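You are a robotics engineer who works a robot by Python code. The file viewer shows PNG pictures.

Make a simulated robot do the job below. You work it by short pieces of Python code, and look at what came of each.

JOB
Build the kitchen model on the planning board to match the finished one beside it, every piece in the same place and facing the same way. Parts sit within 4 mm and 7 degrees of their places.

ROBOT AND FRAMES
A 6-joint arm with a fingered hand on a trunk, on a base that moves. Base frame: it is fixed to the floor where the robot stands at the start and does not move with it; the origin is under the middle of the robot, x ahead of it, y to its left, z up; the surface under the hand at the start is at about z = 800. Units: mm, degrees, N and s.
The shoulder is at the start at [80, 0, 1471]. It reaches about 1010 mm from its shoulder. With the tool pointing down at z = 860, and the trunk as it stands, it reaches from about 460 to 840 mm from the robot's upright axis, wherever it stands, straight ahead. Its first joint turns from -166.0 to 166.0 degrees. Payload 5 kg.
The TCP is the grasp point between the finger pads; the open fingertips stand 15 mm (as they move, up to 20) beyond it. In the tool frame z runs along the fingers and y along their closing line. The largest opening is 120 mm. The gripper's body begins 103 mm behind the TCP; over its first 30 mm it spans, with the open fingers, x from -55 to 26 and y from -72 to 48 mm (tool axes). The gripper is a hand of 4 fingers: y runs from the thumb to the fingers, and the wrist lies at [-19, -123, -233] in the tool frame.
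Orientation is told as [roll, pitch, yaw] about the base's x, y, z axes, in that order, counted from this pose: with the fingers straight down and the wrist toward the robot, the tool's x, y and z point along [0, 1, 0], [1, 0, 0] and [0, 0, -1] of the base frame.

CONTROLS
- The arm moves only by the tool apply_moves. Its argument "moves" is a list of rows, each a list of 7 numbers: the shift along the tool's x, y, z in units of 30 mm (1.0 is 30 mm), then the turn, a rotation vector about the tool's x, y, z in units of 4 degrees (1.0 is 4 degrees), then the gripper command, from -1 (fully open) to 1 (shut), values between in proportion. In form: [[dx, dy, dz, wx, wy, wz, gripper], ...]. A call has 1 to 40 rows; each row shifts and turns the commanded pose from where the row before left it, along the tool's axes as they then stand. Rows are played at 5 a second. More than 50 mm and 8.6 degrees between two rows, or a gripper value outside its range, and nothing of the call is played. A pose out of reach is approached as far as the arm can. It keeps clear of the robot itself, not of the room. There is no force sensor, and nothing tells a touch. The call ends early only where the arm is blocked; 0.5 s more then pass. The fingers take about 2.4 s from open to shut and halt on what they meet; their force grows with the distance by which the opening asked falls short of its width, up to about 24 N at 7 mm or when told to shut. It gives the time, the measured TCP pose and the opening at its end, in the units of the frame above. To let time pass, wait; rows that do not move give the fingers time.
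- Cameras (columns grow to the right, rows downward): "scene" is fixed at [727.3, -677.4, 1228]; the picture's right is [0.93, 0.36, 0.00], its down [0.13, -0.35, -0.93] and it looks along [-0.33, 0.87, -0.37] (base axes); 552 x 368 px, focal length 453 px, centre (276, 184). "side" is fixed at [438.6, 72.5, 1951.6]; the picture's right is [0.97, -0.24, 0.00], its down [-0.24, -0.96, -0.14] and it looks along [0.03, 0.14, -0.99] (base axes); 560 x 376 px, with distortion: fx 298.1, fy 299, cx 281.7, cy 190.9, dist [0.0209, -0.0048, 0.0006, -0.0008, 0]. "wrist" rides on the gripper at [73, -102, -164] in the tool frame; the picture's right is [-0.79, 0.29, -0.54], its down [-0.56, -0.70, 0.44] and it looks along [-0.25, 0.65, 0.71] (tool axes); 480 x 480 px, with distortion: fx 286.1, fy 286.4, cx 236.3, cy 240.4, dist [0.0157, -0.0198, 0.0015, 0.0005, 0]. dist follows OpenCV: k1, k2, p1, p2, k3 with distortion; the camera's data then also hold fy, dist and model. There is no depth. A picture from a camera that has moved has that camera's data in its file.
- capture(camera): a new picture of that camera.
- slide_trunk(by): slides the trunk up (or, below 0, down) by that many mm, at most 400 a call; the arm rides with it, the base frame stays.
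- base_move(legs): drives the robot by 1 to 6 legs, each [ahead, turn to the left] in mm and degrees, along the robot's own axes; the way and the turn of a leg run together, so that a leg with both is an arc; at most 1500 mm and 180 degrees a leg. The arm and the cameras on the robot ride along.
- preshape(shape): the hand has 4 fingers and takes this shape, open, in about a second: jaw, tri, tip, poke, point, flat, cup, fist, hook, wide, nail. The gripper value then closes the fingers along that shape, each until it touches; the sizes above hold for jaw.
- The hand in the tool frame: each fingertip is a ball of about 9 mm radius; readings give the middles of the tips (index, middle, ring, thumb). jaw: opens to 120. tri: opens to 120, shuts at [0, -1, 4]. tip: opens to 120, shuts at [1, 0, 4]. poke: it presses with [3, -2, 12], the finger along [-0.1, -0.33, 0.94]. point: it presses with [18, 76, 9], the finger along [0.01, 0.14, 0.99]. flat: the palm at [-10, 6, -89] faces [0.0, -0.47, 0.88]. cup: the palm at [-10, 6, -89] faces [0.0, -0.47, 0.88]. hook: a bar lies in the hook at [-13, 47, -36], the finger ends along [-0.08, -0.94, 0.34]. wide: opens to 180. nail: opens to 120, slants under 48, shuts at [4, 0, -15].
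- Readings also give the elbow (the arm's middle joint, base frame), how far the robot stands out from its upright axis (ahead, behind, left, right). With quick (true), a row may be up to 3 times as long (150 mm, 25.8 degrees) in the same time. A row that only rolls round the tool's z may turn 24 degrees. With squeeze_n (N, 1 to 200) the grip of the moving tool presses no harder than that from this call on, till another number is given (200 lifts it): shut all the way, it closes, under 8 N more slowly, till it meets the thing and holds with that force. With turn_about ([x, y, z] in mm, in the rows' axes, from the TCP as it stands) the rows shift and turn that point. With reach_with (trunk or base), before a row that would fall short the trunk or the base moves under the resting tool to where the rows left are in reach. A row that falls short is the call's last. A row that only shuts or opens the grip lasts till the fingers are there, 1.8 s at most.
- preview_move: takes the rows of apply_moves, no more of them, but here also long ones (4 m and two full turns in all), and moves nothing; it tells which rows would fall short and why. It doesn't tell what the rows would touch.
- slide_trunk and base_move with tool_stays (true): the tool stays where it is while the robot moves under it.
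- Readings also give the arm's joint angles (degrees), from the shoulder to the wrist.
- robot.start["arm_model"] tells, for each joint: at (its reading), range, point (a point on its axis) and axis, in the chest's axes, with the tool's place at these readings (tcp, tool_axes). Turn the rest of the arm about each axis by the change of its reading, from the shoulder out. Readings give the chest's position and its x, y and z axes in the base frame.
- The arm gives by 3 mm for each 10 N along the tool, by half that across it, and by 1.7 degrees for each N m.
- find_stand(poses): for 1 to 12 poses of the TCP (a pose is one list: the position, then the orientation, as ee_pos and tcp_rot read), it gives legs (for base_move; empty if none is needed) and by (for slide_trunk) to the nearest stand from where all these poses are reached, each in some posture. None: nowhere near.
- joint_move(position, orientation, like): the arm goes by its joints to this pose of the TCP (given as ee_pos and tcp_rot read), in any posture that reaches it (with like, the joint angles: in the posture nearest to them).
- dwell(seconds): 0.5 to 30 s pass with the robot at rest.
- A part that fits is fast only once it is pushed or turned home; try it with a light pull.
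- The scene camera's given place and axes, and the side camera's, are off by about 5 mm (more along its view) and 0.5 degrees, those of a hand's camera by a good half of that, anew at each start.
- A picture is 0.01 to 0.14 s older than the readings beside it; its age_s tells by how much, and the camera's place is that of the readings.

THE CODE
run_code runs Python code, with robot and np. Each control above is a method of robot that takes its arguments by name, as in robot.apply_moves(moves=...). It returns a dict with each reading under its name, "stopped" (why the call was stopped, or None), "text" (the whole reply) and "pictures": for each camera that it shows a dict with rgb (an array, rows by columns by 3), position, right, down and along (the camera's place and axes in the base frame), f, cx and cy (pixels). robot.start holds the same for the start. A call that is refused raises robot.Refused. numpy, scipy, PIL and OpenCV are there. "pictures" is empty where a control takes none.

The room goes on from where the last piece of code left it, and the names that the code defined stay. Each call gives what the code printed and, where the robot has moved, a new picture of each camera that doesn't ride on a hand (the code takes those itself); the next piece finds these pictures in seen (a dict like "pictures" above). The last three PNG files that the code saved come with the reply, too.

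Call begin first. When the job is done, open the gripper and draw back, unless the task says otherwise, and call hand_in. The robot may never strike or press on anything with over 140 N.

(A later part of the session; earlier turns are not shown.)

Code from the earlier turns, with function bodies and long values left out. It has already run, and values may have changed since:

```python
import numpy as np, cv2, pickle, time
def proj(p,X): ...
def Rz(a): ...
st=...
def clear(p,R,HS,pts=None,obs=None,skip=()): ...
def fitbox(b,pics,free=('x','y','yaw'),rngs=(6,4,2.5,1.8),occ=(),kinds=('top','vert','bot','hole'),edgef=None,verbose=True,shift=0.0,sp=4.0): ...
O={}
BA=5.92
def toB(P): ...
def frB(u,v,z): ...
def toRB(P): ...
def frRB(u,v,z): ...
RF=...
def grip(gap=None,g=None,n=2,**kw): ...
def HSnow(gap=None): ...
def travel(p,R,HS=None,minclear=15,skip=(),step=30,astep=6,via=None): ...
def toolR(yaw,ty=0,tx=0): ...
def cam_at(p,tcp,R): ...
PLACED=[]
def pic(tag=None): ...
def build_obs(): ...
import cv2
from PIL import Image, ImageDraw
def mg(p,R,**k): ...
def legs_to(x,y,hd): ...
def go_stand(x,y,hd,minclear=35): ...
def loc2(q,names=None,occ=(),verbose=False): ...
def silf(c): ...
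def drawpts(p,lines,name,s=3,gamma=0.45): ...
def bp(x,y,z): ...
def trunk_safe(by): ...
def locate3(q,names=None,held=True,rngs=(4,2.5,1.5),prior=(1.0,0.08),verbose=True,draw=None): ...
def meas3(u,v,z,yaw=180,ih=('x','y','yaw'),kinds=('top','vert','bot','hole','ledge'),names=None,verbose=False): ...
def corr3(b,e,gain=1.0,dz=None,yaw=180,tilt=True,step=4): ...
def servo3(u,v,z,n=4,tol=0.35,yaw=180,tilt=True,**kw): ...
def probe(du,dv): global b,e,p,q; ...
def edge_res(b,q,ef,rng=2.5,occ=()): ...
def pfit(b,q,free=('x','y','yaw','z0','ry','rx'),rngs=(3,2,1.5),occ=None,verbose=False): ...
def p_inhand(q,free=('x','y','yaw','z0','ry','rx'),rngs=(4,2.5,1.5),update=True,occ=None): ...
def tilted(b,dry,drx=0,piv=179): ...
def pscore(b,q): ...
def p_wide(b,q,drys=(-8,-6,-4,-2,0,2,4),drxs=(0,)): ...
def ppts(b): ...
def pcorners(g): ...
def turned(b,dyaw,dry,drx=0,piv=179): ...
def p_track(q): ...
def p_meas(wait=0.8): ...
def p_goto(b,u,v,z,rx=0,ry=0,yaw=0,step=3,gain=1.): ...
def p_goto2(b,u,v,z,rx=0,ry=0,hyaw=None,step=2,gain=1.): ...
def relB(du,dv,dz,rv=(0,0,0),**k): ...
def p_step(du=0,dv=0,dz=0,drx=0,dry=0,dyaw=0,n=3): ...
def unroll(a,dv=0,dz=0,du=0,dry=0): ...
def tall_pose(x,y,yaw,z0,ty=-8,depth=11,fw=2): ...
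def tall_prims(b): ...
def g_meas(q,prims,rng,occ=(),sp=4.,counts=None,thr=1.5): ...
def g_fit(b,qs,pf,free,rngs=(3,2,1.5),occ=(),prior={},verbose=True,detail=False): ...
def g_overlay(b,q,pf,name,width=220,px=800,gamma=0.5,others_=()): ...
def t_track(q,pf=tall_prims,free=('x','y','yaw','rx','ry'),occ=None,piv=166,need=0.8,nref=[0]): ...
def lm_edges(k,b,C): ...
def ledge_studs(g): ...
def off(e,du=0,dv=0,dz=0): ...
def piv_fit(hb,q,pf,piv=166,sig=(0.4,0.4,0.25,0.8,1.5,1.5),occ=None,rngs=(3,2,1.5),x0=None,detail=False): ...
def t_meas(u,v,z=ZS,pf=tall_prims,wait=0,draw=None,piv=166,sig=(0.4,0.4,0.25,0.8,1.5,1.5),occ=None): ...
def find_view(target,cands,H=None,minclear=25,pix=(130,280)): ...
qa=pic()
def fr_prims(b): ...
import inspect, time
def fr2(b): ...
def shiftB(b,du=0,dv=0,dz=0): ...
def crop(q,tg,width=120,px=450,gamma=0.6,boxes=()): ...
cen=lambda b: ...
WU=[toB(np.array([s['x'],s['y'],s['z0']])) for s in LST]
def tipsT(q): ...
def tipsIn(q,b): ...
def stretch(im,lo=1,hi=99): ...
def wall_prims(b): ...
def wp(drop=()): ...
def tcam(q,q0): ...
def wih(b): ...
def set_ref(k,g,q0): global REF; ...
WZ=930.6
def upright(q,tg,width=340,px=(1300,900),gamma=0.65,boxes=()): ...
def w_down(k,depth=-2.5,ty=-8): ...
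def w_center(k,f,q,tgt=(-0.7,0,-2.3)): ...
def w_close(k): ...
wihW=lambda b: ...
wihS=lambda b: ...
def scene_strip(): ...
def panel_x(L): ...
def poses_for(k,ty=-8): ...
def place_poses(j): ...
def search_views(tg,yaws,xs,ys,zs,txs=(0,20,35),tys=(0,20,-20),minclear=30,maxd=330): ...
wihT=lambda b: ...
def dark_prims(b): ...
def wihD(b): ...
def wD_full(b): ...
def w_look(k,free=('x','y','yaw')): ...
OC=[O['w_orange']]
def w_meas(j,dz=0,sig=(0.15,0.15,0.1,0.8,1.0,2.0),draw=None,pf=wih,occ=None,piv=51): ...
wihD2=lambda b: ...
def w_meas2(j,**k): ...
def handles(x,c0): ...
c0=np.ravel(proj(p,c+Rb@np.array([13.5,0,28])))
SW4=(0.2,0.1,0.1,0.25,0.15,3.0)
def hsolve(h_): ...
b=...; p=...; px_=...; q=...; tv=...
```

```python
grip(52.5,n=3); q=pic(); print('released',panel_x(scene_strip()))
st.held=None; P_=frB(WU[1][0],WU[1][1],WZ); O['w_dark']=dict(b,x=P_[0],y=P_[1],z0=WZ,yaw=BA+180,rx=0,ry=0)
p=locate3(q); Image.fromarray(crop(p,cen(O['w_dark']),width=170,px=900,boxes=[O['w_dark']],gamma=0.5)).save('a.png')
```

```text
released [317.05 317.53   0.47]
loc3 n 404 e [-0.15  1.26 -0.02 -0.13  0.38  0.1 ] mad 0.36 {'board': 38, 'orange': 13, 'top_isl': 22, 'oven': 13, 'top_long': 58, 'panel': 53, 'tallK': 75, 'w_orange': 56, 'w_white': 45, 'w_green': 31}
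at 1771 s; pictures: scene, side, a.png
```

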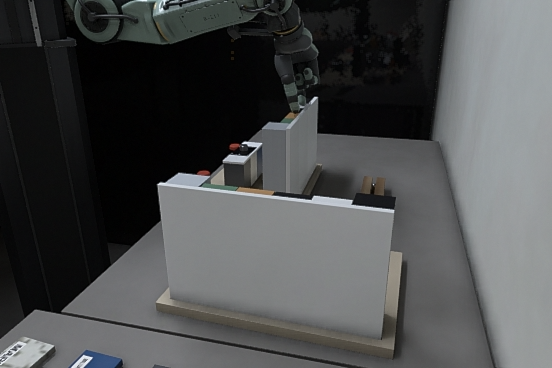

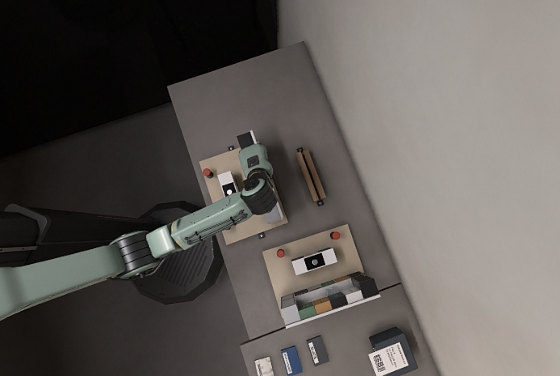

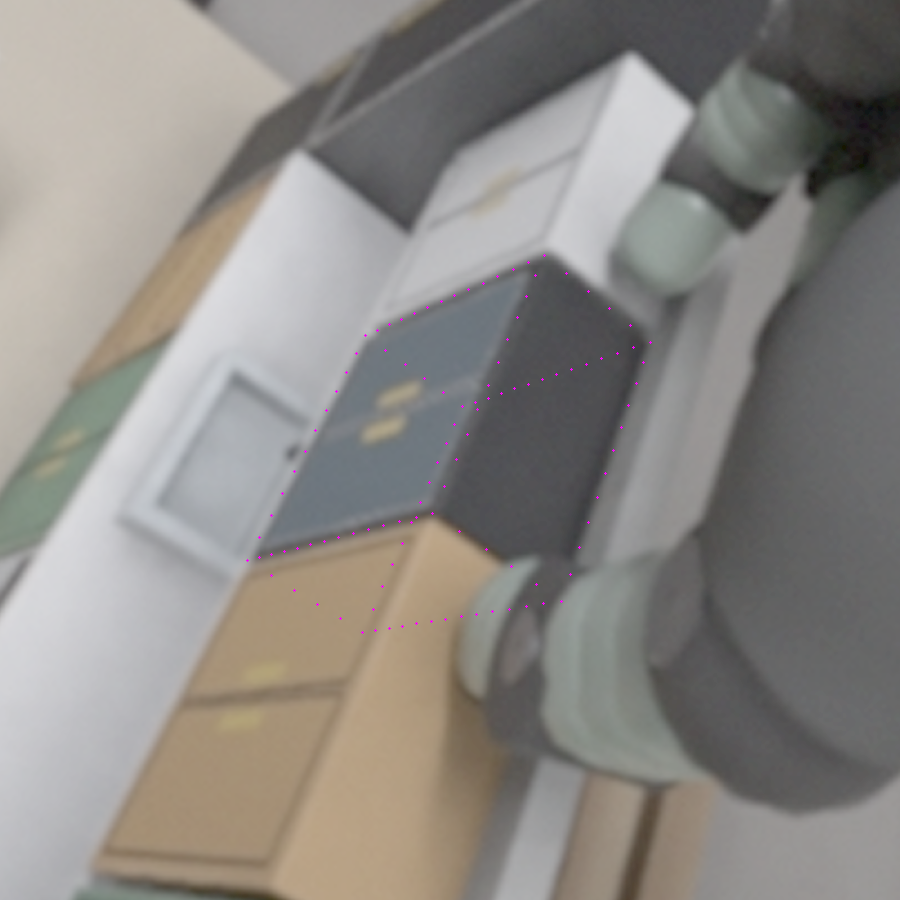

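```python
PLACED.append('w_dark'); build_obs()
relB(-0.5,0,8,step=4); relB(-5,0,40,step=12)
def views_B(tg,us,vs,zs,yaws,maxd=360,**k):
    cands=[]
    for yw in yaws:
        for tx in (0,20,35,-20,-35):
            for ty in (0,20,-20):
                R_=toolR(yw,ty,tx)
                for u in us:
                    for v in vs:
                        for z in zs:
                            P_=frB(u,v,z); cam=P_+R_@np.array([73,-102,-164.])
                            if np.linalg.norm(cam-tg)<maxd: cands.append((P_,R_))
    return find_view(tg,cands,minclear=30)
t0=time.time(); o1=views_B(frB(0,0,950),(-100,-60),(-150,-100,-50),(990,1040),(20,40,60)); print(time.time()-t0,len(o1))
for o in o1[:10]: print(o[:5],toB(o[5]).round(),toB(o[5]+o[6]@np.array([73,-102,-164.])).round())
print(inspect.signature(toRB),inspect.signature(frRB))
print([ (toRB(np.array([RF[k]['x'],RF[k]['y'],RF[k]['z0']])).round(1).tolist(),k) for k in RF])
```

```text
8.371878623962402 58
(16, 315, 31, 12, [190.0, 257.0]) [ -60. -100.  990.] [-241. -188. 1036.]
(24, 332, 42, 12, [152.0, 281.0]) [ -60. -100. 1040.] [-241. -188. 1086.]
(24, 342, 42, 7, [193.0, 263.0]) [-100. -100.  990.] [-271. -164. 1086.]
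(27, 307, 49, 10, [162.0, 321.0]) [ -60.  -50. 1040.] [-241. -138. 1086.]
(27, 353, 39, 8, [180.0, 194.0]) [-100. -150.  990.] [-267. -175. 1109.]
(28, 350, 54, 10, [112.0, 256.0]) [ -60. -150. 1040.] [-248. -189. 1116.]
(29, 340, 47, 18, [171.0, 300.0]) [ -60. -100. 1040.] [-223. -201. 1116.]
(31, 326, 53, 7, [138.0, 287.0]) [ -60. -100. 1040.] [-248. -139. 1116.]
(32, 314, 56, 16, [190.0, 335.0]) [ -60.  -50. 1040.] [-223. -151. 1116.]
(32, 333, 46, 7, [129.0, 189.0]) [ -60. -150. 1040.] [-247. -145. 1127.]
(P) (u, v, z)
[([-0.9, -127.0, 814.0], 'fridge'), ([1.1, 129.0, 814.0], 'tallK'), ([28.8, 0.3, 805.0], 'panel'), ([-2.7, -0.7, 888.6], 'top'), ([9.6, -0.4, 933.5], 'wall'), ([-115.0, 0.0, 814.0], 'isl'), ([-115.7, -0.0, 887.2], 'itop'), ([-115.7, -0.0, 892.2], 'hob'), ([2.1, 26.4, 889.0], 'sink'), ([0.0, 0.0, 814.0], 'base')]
at 1773 s; pictures: scene, side
```

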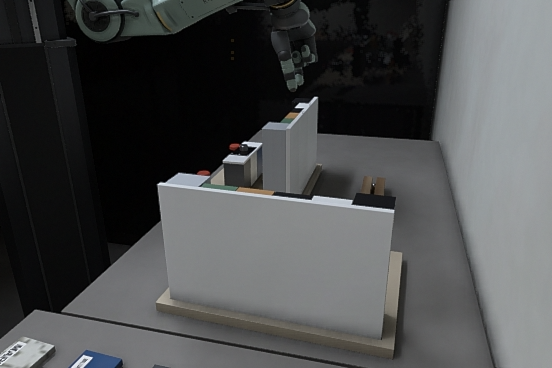

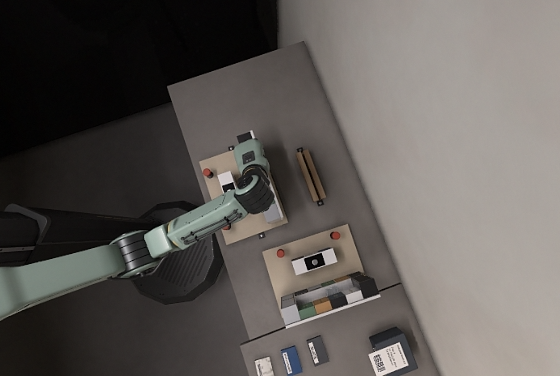

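```python
BR=np.degrees(np.arctan2(*(frRB(1,0,0)-frRB(0,0,0))[1::-1])); print(BR)
H=HSnow(); pairs=[]; t0=time.time()
for yw in (10,30,50,70):
    for tx,ty in ((0,0),(20,0),(0,20),(20,20),(0,-20),(20,-20),(35,0)):
        R1=toolR(yw,ty,tx); R2=Rz(BR-BA)@R1
        for u in (-160,-100,-40):
            for v in (-160,-100,-40,20):
                for z in (1000,1060):
                    P1=frB(u,v,z); cam=cam_at(qa,P1,R1); tg=frB(-50,0,900); uv=np.ravel(proj(cam,tg))
                    if not(70<uv[0]<190 and 130<uv[1]<330): continue
                    P2=frRB(u,v,z)
                    if mg(P1,R1)<7 or mg(P2,R2)<7: continue
                    c=min(clear(P1,R1,H)[0],clear(P2,R2,H)[0])
                    if c<30: continue
                    pairs.append((toB(cam['position']).round().tolist(),uv.round().tolist(),round(c),(u,v,z,yw,tx,ty),P1,R1,P2,R2))
print(time.time()-t0,len(pairs))
for i,x in enumerate(pairs): print(i,x[:4])
```

```text
0, 255.0], 43, (-40, -100, 1060, 10, 20, 0))
9 ([-82.0, 30.0, 1246.0], [146.0, 287.0], 43, (-40, -40, 1060, 10, 20, 0))
10 ([-82.0, 90.0, 1246.0], [187.0, 316.0], 43, (-40, 20, 1060, 10, 20, 0))
11 ([-259.0, -154.0, 1238.0], [131.0, 238.0], 110, (-160, -160, 1060, 10, 0, 20))
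12 ([-199.0, -154.0, 1178.0], [96.0, 242.0], 31, (-100, -160, 1000, 10, 0, 20))
13 ([-199.0, -154.0, 1238.0], [103.0, 270.0], 66, (-100, -160, 1060, 10, 0, 20))
14 ([-199.0, -94.0, 1178.0], [145.0, 265.0], 31, (-100, -100, 1000, 10, 0, 20))
15 ([-199.0, -94.0, 1238.0], [145.0, 291.0], 67, (-100, -100, 1060, 10, 0, 20))
16 ([-199.0, -34.0, 1238.0], [188.0, 312.0], 80, (-100, -40, 1060, 10, 0, 20))
17 ([-197.0, -158.0, 1200.0], [159.0, 165.0], 62, (-160, -160, 1000, 10, 20, 20))
18 ([-137.0, -98.0, 1260.0], [175.0, 246.0], 61, (-100, -100, 1060, 10, 20, 20))
19 ([-77.0, -158.0, 1260.0], [106.0, 259.0], 43, (-40, -160, 1060, 10, 20, 20))
20 ([-77.0, -98.0, 1260.0], [146.0, 285.0], 44, (-40, -100, 1060, 10, 20, 20))
21 ([-77.0, -38.0, 1260.0], [186.0, 311.0], 44, (-40, -40, 1060, 10, 20, 20))
22 ([-207.0, 17.0, 1128.0], [100.0, 194.0], 31, (-100, -100, 1000, 10, 0, -20))
23 ([-207.0, 77.0, 1128.0], [147.0, 244.0], 52, (-100, -40, 1000, 10, 0, -20))
24 ([-207.0, 77.0, 1188.0], [113.0, 256.0], 80, (-100, -40, 1060, 10, 0, -20))
25 ([-147.0, 77.0, 1188.0], [74.0, 300.0], 54, (-40, -40, 1060, 10, 0, -20))
26 ([-146.0, 90.0, 1150.0], [167.0, 215.0], 34, (-100, -40, 1000, 10, 20, -20))
27 ([-86.0, 90.0, 1210.0], [105.0, 260.0], 44, (-40, -40, 1060, 10, 20, -20))
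28 ([-280.0, -133.0, 1223.0], [148.0, 197.0], 112, (-160, -160, 1060, 30, 0, 0))
29 ([-220.0, -133.0, 1163.0], [121.0, 183.0], 34, (-100, -160, 1000, 30, 0, 0))
30 ([-220.0, -133.0, 1223.0], [109.0, 212.0], 68, (-100, -160, 1060, 30, 0, 0))
31 ([-220.0, -73.0, 1163.0], [154.0, 227.0], 37, (-100, -100, 1000, 30, 0, 0))
32 ([-220.0, -73.0, 1223.0], [138.0, 250.0], 69, (-100, -100, 1060, 30, 0, 0))
33 ([-220.0, -13.0, 1163.0], [188.0, 272.0], 55, (-100, -40, 1000, 30, 0, 0))
34 ([-220.0, -13.0, 1223.0], [167.0, 290.0], 82, (-100, -40, 1060, 30, 0, 0))
35 ([-160.0, -73.0, 1223.0], [92.0, 275.0], 54, (-40, -100, 1060, 30, 0, 0))
36 ([-160.0, -13.0, 1223.0], [125.0, 320.0], 54, (-40, -40, 1060, 30, 0, 0))
37 ([-164.0, -48.0, 1186.0], [179.0, 193.0], 30, (-100, -100, 1000, 30, 20, 0))
38 ([-104.0, -108.0, 1246.0], [93.0, 188.0], 43, (-40, -160, 1060, 30, 20, 0))
39 ([-104.0, -48.0, 1246.0], [124.0, 233.0], 43, (-40, -100, 1060, 30, 20, 0))
40 ([-104.0, 12.0, 1246.0], [153.0, 276.0], 43, (-40, -40, 1060, 30, 20, 0))
41 ([-104.0, 72.0, 1246.0], [181.0, 318.0], 43, (-40, 20, 1060, 30, 20, 0))
42 ([-255.0, -188.0, 1178.0], [182.0, 202.0], 84, (-160, -160, 1000, 30, 0, 20))
43 ([-255.0, -188.0, 1238.0], [178.0, 230.0], 113, (-160, -160, 1060, 30, 0, 20))
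44 ([-195.0, -188.0, 1178.0], [144.0, 222.0], 33, (-100, -160, 1000, 30, 0, 20))
45 ([-195.0, -188.0, 1238.0], [145.0, 251.0], 68, (-100, -160, 1060, 30, 0, 20))
46 ([-195.0, -128.0, 1178.0], [178.0, 254.0], 35, (-100, -100, 1000, 30, 0, 20))
47 ([-195.0, -128.0, 1238.0], [174.0, 280.0], 70, (-100, -100, 1060, 30, 0, 20))
48 ([-135.0, -188.0, 1238.0], [105.0, 275.0], 54, (-40, -160, 1060, 30, 0, 20))
49 ([-135.0, -128.0, 1238.0], [135.0, 309.0], 55, (-40, -100, 1060, 30, 0, 20))
50 ([-76.0, -111.0, 1260.0], [165.0, 263.0], 45, (-40, -100, 1060, 30, 20, 20))
51 ([-301.0, 93.0, 1188.0], [187.0, 282.0], 123, (-160, 20, 1060, 30, 0, -20))
52 ([-241.0, -87.0, 1188.0], [80.0, 160.0], 68, (-100, -160, 1060, 30, 0, -20))
53 ([-241.0, -27.0, 1128.0], [139.0, 195.0], 36, (-100, -100, 1000, 30, 0, -20))
54 ([-241.0, -27.0, 1188.0], [107.0, 212.0], 69, (-100, -100, 1060, 30, 0, -20))
55 ([-241.0, 33.0, 1128.0], [165.0, 250.0], 56, (-100, -40, 1000, 30, 0, -20))
56 ([-241.0, 33.0, 1188.0], [132.0, 261.0], 82, (-100, -40, 1060, 30, 0, -20))
57 ([-241.0, 93.0, 1188.0], [155.0, 307.0], 82, (-100, 20, 1060, 30, 0, -20))
58 ([-181.0, 33.0, 1188.0], [83.0, 288.0], 54, (-40, -40, 1060, 30, 0, -20))
59 ([-188.0, 6.0, 1150.0], [159.0, 163.0], 32, (-100, -100, 1000, 30, 20, -20))
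60 ([-188.0, 66.0, 1150.0], [187.0, 220.0], 40, (-100, -40, 1000, 30, 20, -20))
61 ([-188.0, 66.0, 1210.0], [160.0, 222.0], 76, (-100, -40, 1060, 30, 20, -20))
62 ([-128.0, 6.0, 1210.0], [81.0, 196.0], 44, (-40, -100, 1060, 30, 20, -20))
63 ([-128.0, 66.0, 1210.0], [113.0, 248.0], 44, (-40, -40, 1060, 30, 20, -20))
64 ([-222.0, -176.0, 1163.0], [172.0, 189.0], 41, (-100, -160, 1000, 50, 0, 0))
65 ([-222.0, -176.0, 1223.0], [155.0, 214.0], 72, (-100, -160, 1060, 50, 0, 0))
66 ([-222.0, -116.0, 1163.0], [188.0, 233.0], 47, (-100, -100, 1000, 50, 0, 0))
67 ([-222.0, -116.0, 1223.0], [168.0, 254.0], 75, (-100, -100, 1060, 50, 0, 0))
68 ([-222.0, -56.0, 1223.0], [183.0, 298.0], 87, (-100, -40, 1060, 50, 0, 0))
69 ([-162.0, -176.0, 1223.0], [109.0, 217.0], 54, (-40, -160, 1060, 50, 0, 0))
70 ([-162.0, -116.0, 1223.0], [121.0, 262.0], 55, (-40, -100, 1060, 50, 0, 0))
71 ([-162.0, -56.0, 1223.0], [135.0, 311.0], 55, (-40, -40, 1060, 50, 0, 0))
72 ([-117.0, -73.0, 1246.0], [151.0, 220.0], 45, (-40, -100, 1060, 50, 20, 0))
73 ([-117.0, -13.0, 1246.0], [163.0, 268.0], 45, (-40, -40, 1060, 50, 20, 0))
74 ([-117.0, 47.0, 1246.0], [175.0, 318.0], 45, (-40, 20, 1060, 50, 20, 0))
75 ([-120.0, -219.0, 1238.0], [145.0, 255.0], 54, (-40, -160, 1060, 50, 0, 20))
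76 ([-120.0, -159.0, 1238.0], [160.0, 292.0], 56, (-40, -100, 1060, 50, 0, 20))
77 ([-257.0, -139.0, 1128.0], [161.0, 155.0], 40, (-100, -160, 1000, 50, 0, -20))
78 ([-257.0, -139.0, 1188.0], [130.0, 175.0], 71, (-100, -160, 1060, 50, 0, -20))
79 ([-257.0, -79.0, 1128.0], [170.0, 208.0], 46, (-100, -100, 1000, 50, 0, -20))
80 ([-257.0, -79.0, 1188.0], [138.0, 223.0], 75, (-100, -100, 1060, 50, 0, -20))
81 ([-257.0, -19.0, 1128.0], [180.0, 263.0], 62, (-100, -40, 1000, 50, 0, -20))
82 ([-257.0, -19.0, 1188.0], [146.0, 272.0], 86, (-100, -40, 1060, 50, 0, -20))
83 ([-257.0, 41.0, 1188.0], [155.0, 323.0], 86, (-100, 20, 1060, 50, 0, -20))
84 ([-197.0, -139.0, 1188.0], [79.0, 167.0], 54, (-40, -160, 1060, 50, 0, -20))
85 ([-197.0, -79.0, 1188.0], [87.0, 222.0], 55, (-40, -100, 1060, 50, 0, -20))
86 ([-197.0, -19.0, 1188.0], [96.0, 280.0], 55, (-40, -40, 1060, 50, 0, -20))
87 ([-219.0, -30.0, 1210.0], [167.0, 181.0], 65, (-100, -100, 1060, 50, 20, -20))
88 ([-219.0, 30.0, 1210.0], [174.0, 232.0], 79, (-100, -40, 1060, 50, 20, -20))
89 ([-219.0, 90.0, 1210.0], [181.0, 280.0], 79, (-100, 20, 1060, 50, 20, -20))
90 ([-159.0, -30.0, 1210.0], [115.0, 184.0], 45, (-40, -100, 1060, 50, 20, -20))
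91 ([-159.0, 30.0, 1210.0], [125.0, 241.0], 45, (-40, -40, 1060, 50, 20, -20))
92 ([-159.0, 90.0, 1210.0], [134.0, 294.0], 45, (-40, 20, 1060, 50, 20, -20))
93 ([-149.0, -217.0, 1223.0], [153.0, 218.0], 54, (-40, -160, 1060, 70, 0, 0))
94 ([-149.0, -157.0, 1223.0], [150.0, 259.0], 58, (-40, -100, 1060, 70, 0, 0))
95 ([-149.0, -97.0, 1223.0], [148.0, 307.0], 58, (-40, -40, 1060, 70, 0, 0))
96 ([-122.0, 19.0, 1246.0], [169.0, 316.0], 48, (-40, 20, 1060, 70, 20, 0))
97 ([-255.0, -194.0, 1188.0], [167.0, 199.0], 77, (-100, -160, 1060, 70, 0, -20))
98 ([-255.0, -134.0, 1188.0], [162.0, 240.0], 83, (-100, -100, 1060, 70, 0, -20))
99 ([-255.0, -74.0, 1188.0], [157.0, 287.0], 93, (-100, -40, 1060, 70, 0, -20))
100 ([-195.0, -194.0, 1188.0], [127.0, 179.0], 54, (-40, -160, 1060, 70, 0, -20))
101 ([-195.0, -134.0, 1188.0], [119.0, 225.0], 58, (-40, -100, 1060, 70, 0, -20))
102 ([-195.0, -74.0, 1188.0], [109.0, 277.0], 58, (-40, -40, 1060, 70, 0, -20))
103 ([-235.0, -15.0, 1210.0], [184.0, 246.0], 86, (-100, -40, 1060, 70, 20, -20))
104 ([-235.0, 45.0, 1210.0], [176.0, 294.0], 86, (-100, 20, 1060, 70, 20, -20))
105 ([-175.0, -135.0, 1210.0], [156.0, 134.0], 43, (-40, -160, 1060, 70, 20, -20))
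106 ([-175.0, -75.0, 1210.0], [147.0, 185.0], 47, (-40, -100, 1060, 70, 20, -20))
107 ([-175.0, -15.0, 1210.0], [137.0, 237.0], 47, (-40, -40, 1060, 70, 20, -20))
108 ([-175.0, 45.0, 1210.0], [127.0, 292.0], 47, (-40, 20, 1060, 70, 20, -20))
at 1773 s; pictures: none, as the robot has not moved
```

```python
sel=[73,81,51,28]; MV=[]; RV2=[]
for i in sel:
    travel(pairs[i][4],pairs[i][5],minclear=25); MV.append(pic())
for i in sel[::-1]:
    travel(pairs[i][6],pairs[i][7],minclear=25); RV2.insert(0,pic())
def both(i,j):
    return np.vstack([np.hstack([upright(MV[k],frB(-55,0,890),width=440,px=(950,760)),upright(RV2[k],frRB(-55,0,890),width=440,px=(950,760))]) for k in (i,j)])
Image.fromarray(both(0,1)).save('a.png'); Image.fromarray(both(2,3)).save('b.png')
```

```text
at 1791 s; pictures: scene, side, a.png, b.png
```

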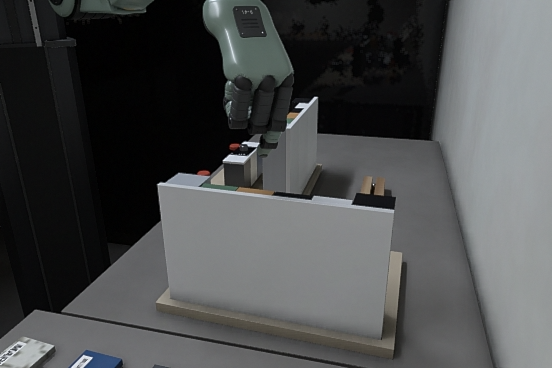

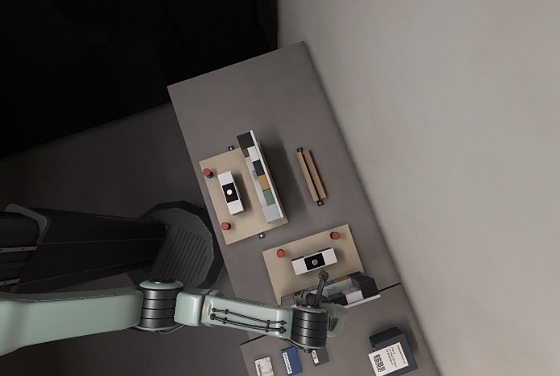

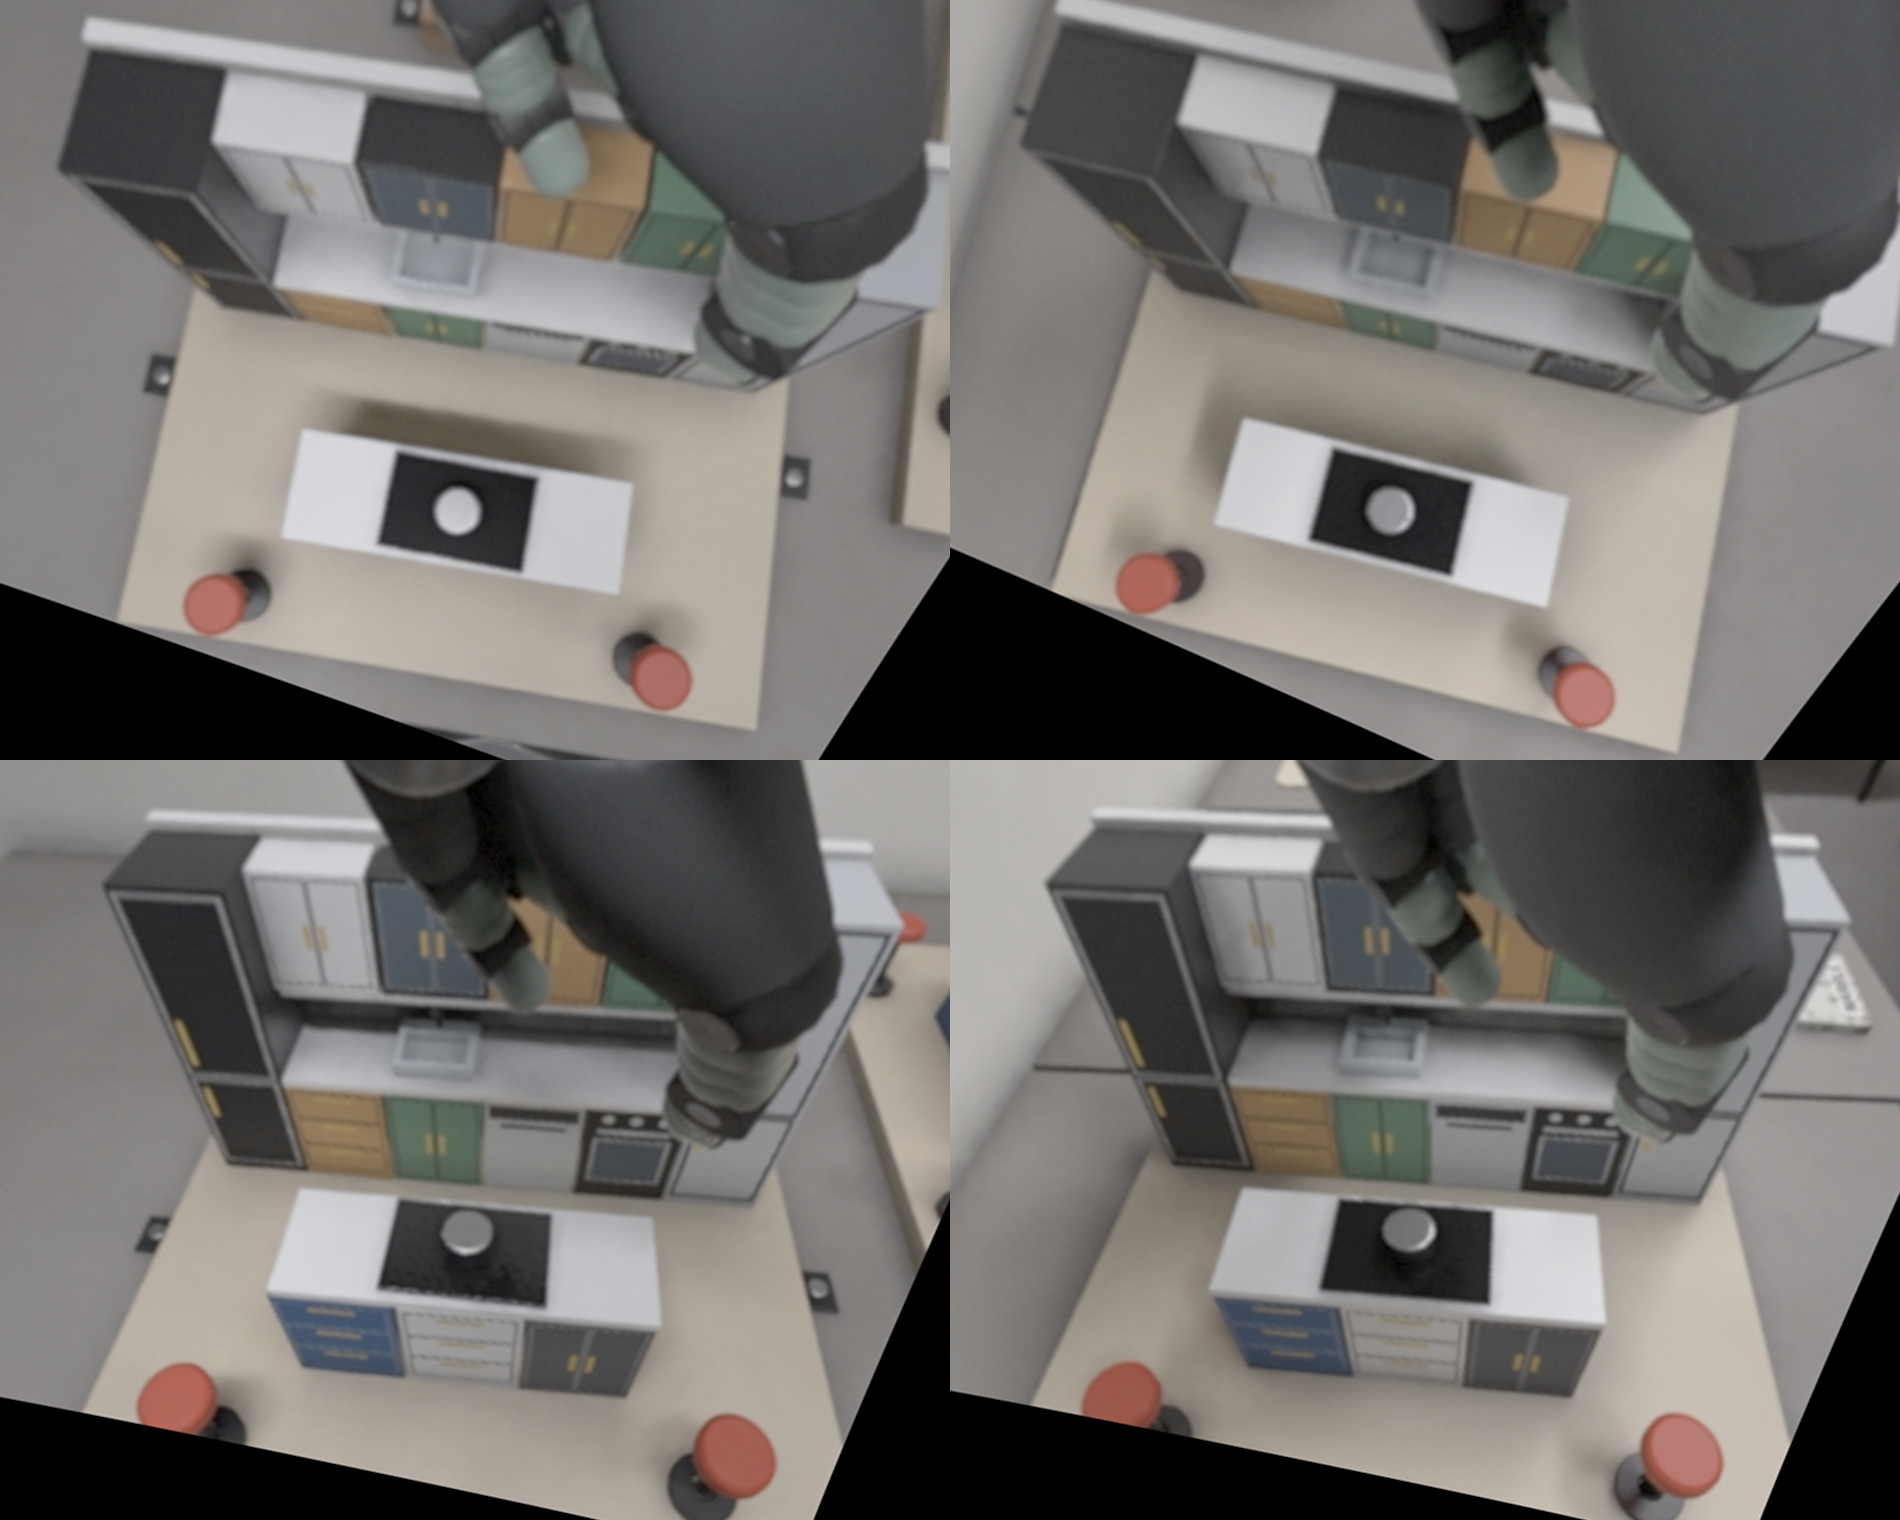

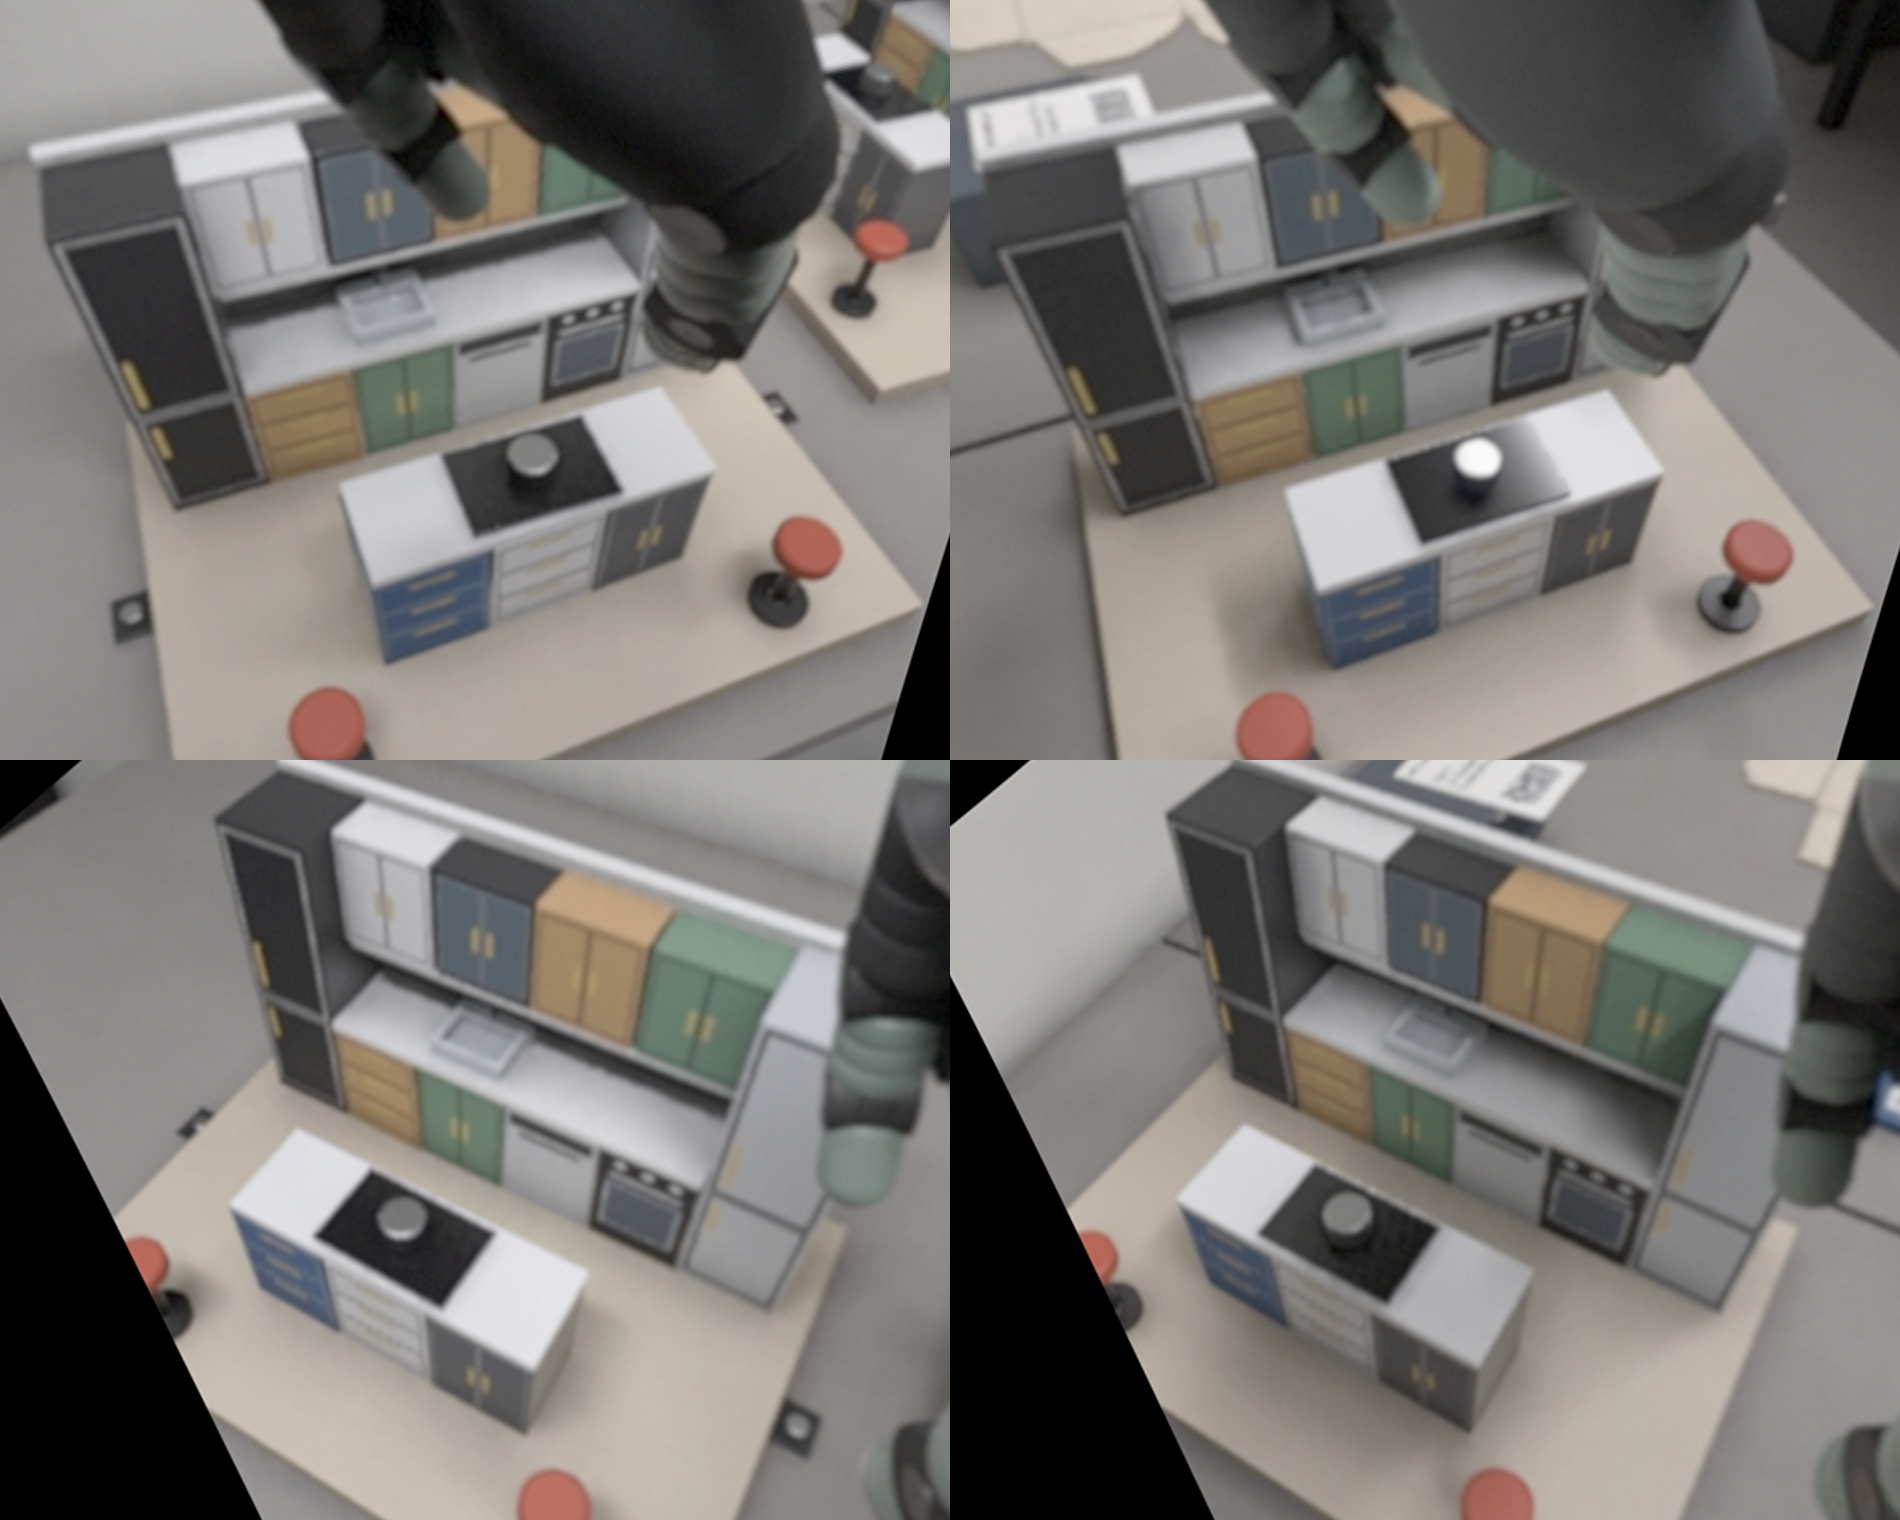

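```python
def ortho(q,fr,u0,v0,z,w,h,s=6,gamma=0.45):
    V,U=np.meshgrid(v0-(np.arange(int(w*s))-w*s/2)/s,u0-(np.arange(int(h*s))-h*s/2)/s); o=fr(0,0,z); eu=fr(1,0,z)-o; ev=fr(0,1,z)-o
    P=o+U[...,None]*eu+V[...,None]*ev; uv=proj(q,P.reshape(-1,3)).reshape(*U.shape,2).astype(np.float32)
    return (255*(cv2.remap(q['rgb'],uv[...,0],uv[...,1],cv2.INTER_CUBIC)/255.)**gamma).astype(np.uint8)
def dk(im): return np.clip((im.astype(float)-60)*2.4,0,255).astype(np.uint8)
Image.fromarray(np.vstack([np.hstack([dk(ortho(x,fr,-115,0,893,78,60)) for x in L]) for L,fr in ((MV,frB),(RV2,frRB))])).save('a.png')
Image.fromarray(np.vstack([np.hstack([ortho(x,fr,2,26,897,78,60,gamma=0.9) for x in L]) for L,fr in ((MV,frB),(RV2,frRB))])).save('b.png')
print(O['hob'])
```

```text
{'x': np.float64(293.40994039410845), 'y': np.float64(256.2470973727522), 'yaw': 185.92, 'd': 43.2, 'w': 65.6, 'h': 1.8, 'z0': 890.9928698579448, 'rx': 0, 'ry': 0}
at 1791 s; pictures: a.png, b.png
```

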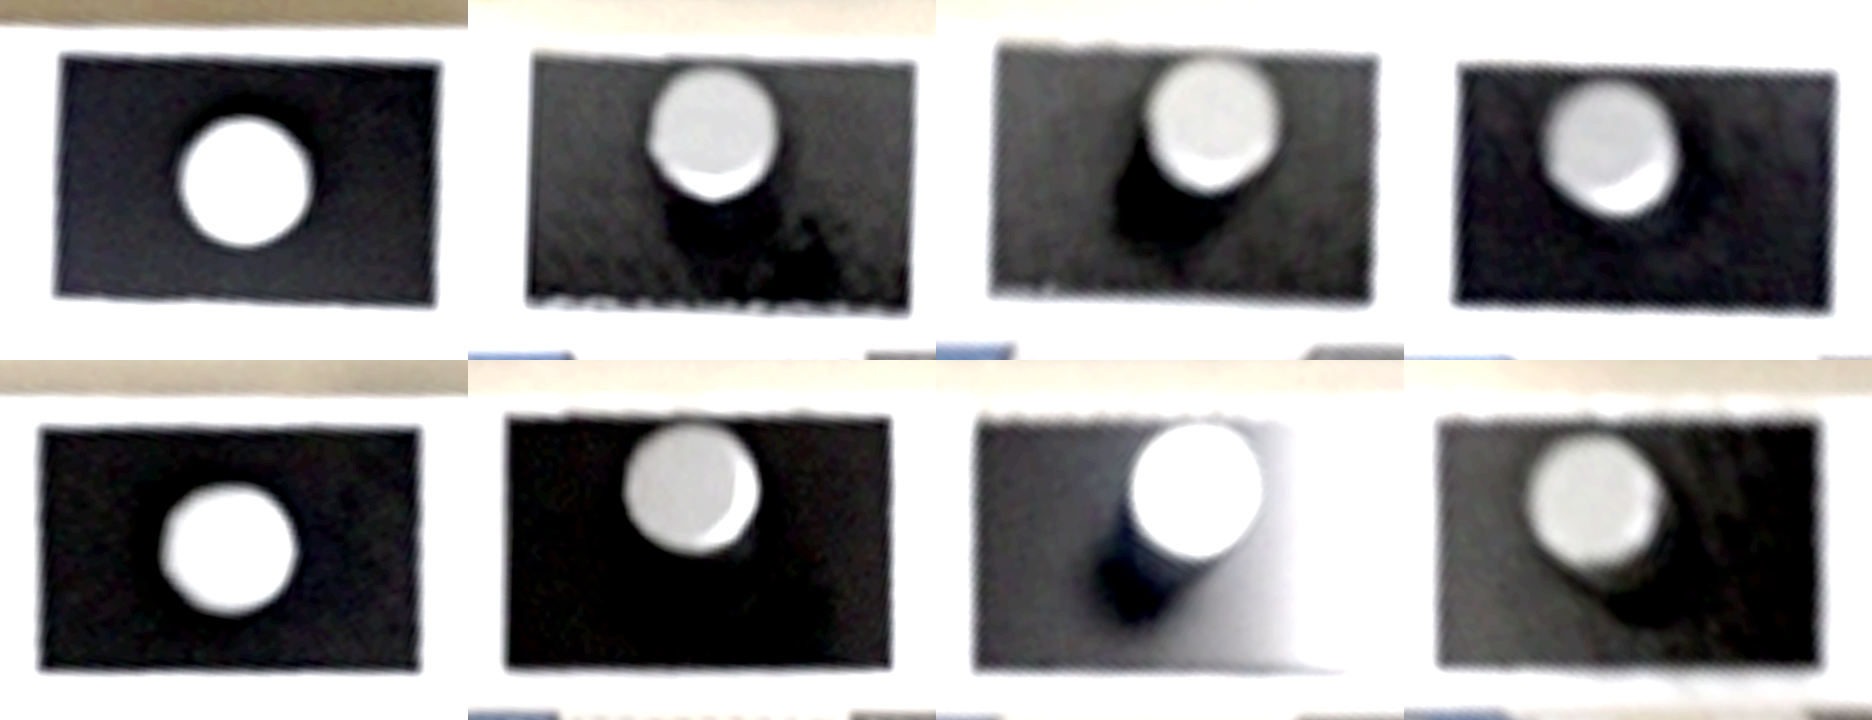

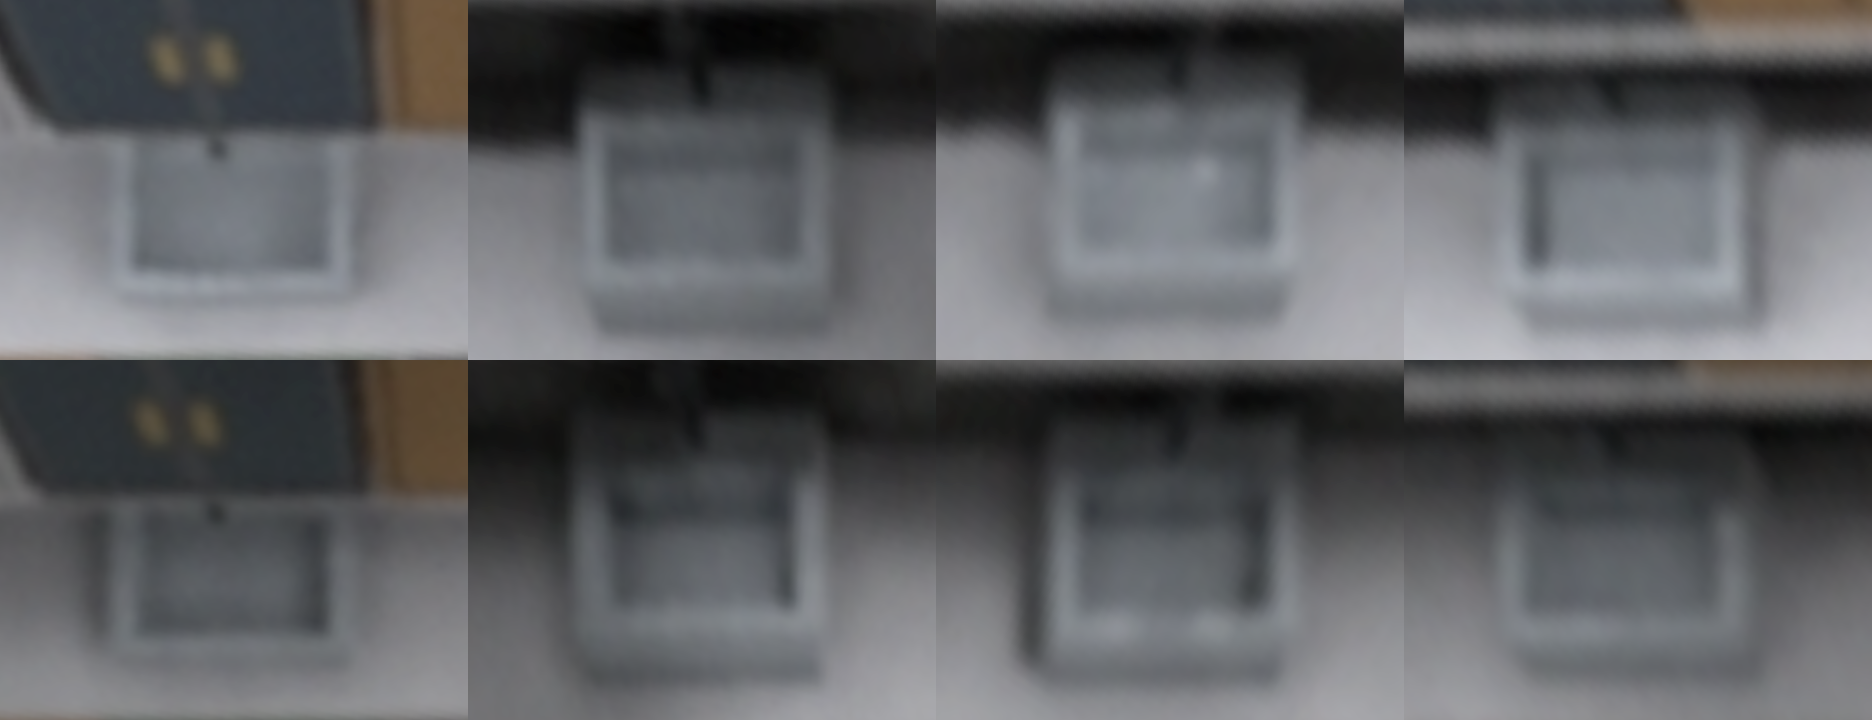

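```python
def toRef(q):
    # express a picture of the finished model in my board's frame
    Rr=Rz(BA-BR); o1=frB(0,0,0); o2=frRB(0,0,0); x=dict(q); x.pop('_F',None)
    for k in('position','tcp'): x[k]=o1+Rr@(q[k]-o2)
    for k in('right','down','along','R'): x[k]=Rr@q[k]
    return x
RM=[toRef(x) for x in RV2]
LM=[locate3(x,names=['top_long','tallK','fridge'],prior=(2,0.15)) for x in MV]; LR=[locate3(x,names=['top_long','tallK','fridge'],prior=(2,0.15)) for x in RM]
for k in ('top_isl','hob'):
    for nm,L in (('mine',LM),('ref ',LR)):
        b0=dict(O[k],rx=0,ry=0)
        if k=='hob' and nm!='mine': P_=frB(-115,0,0); b0.update(x=P_[0],y=P_[1])
        f=fitbox(b0,L,free=('x','y','yaw'),kinds=('top',),rngs=(4,2.5,1.5),verbose=False); print(k,nm,toB(np.array([f['x'],f['y'],f['z0']])).round(2),round(f['yaw']-BA,2))
        for x in L:
            f=fitbox(b0,[x],free=('x','y','yaw'),kinds=('top',),rngs=(4,2.5,1.5),verbose=False); print('      ',toB(np.array([f['x'],f['y'],f['z0']])).round(2)[:2],round(f['yaw']-BA,2))
Image.fromarray(np.vstack([ortho(L[0],fr,-115,0,892,190,80,s=7,gamma=0.8) for L,fr in ((LM,frB),(LR,frB))])).save('a.png')
```

```text
loc3 n 333 e [-0.72 -0.28 -0.58  0.12 -0.09 -0.01] mad 0.10 {'board': 128, 'top_long': 58, 'tallK': 79, 'fridge': 68}
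loc3 n 279 e [-1.42  0.14  0.57  0.27 -0.18 -0.19] mad 0.18 {'board': 61, 'top_long': 76, 'tallK': 80, 'fridge': 62}
loc3 n 287 e [-1.79  0.08  0.12  0.08 -0.14 -0.02] mad 0.17 {'board': 129, 'top_long': 78, 'tallK': 67, 'fridge': 13}
loc3 n 373 e [ 0.08 -2.34 -0.34  0.27 -0.21  0.  ] mad 0.24 {'board': 121, 'top_long': 84, 'tallK': 74, 'fridge': 94}
loc3 n 314 e [ 0.92 -0.25 -0.5  -0.11 -0.01  0.06] mad 0.18 {'board': 122, 'top_long': 58, 'tallK': 68, 'fridge': 66}
loc3 n 282 e [-0.2  -0.87 -0.53  0.06 -0.25 -0.04] mad 0.32 {'board': 59, 'top_long': 82, 'tallK': 78, 'fridge': 63}
loc3 n 309 e [-0.99 -1.93 -0.43  0.16 -0.48  0.07] mad 0.18 {'board': 130, 'top_long': 105, 'tallK': 62, 'fridge': 12}
loc3 n 377 e [-0.25 -2.27 -0.39  0.1  -0.19  0.02] mad 0.18 {'board': 119, 'top_long': 90, 'tallK': 72, 'fridge': 96}
top_isl mine [-115.69   -1.83  885.99] 179.85
       [-115.31   -1.59] 179.92
       [-116.12   -1.7 ] 179.72
       [-115.64   -1.78] 179.86
       [-116.06   -2.2 ] 179.88
top_isl ref  [-115.63   -0.5   885.99] 180.02
       [-115.56   -0.21] 180.02
       [-115.48   -0.36] 179.95
       [-115.75   -0.81] 180.13
       [-116.01   -0.73] 179.94
hob mine [-115.76   -2.05  890.99] 178.7
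       [-115.52   -1.93] 178.84
       [-116.59   -2.12] 178.44
       [-115.64   -1.9 ] 178.6
       [-115.73   -2.43] 178.75
hob ref  [-115.72   -0.19  890.99] 179.93
       [-115.7     0.02] 180.0
       [-115.74   -0.25] 179.89
       [-116.13   -0.49] 179.43
       [-115.64   -0.31] 179.99
at 1791 s; pictures: a.png
```

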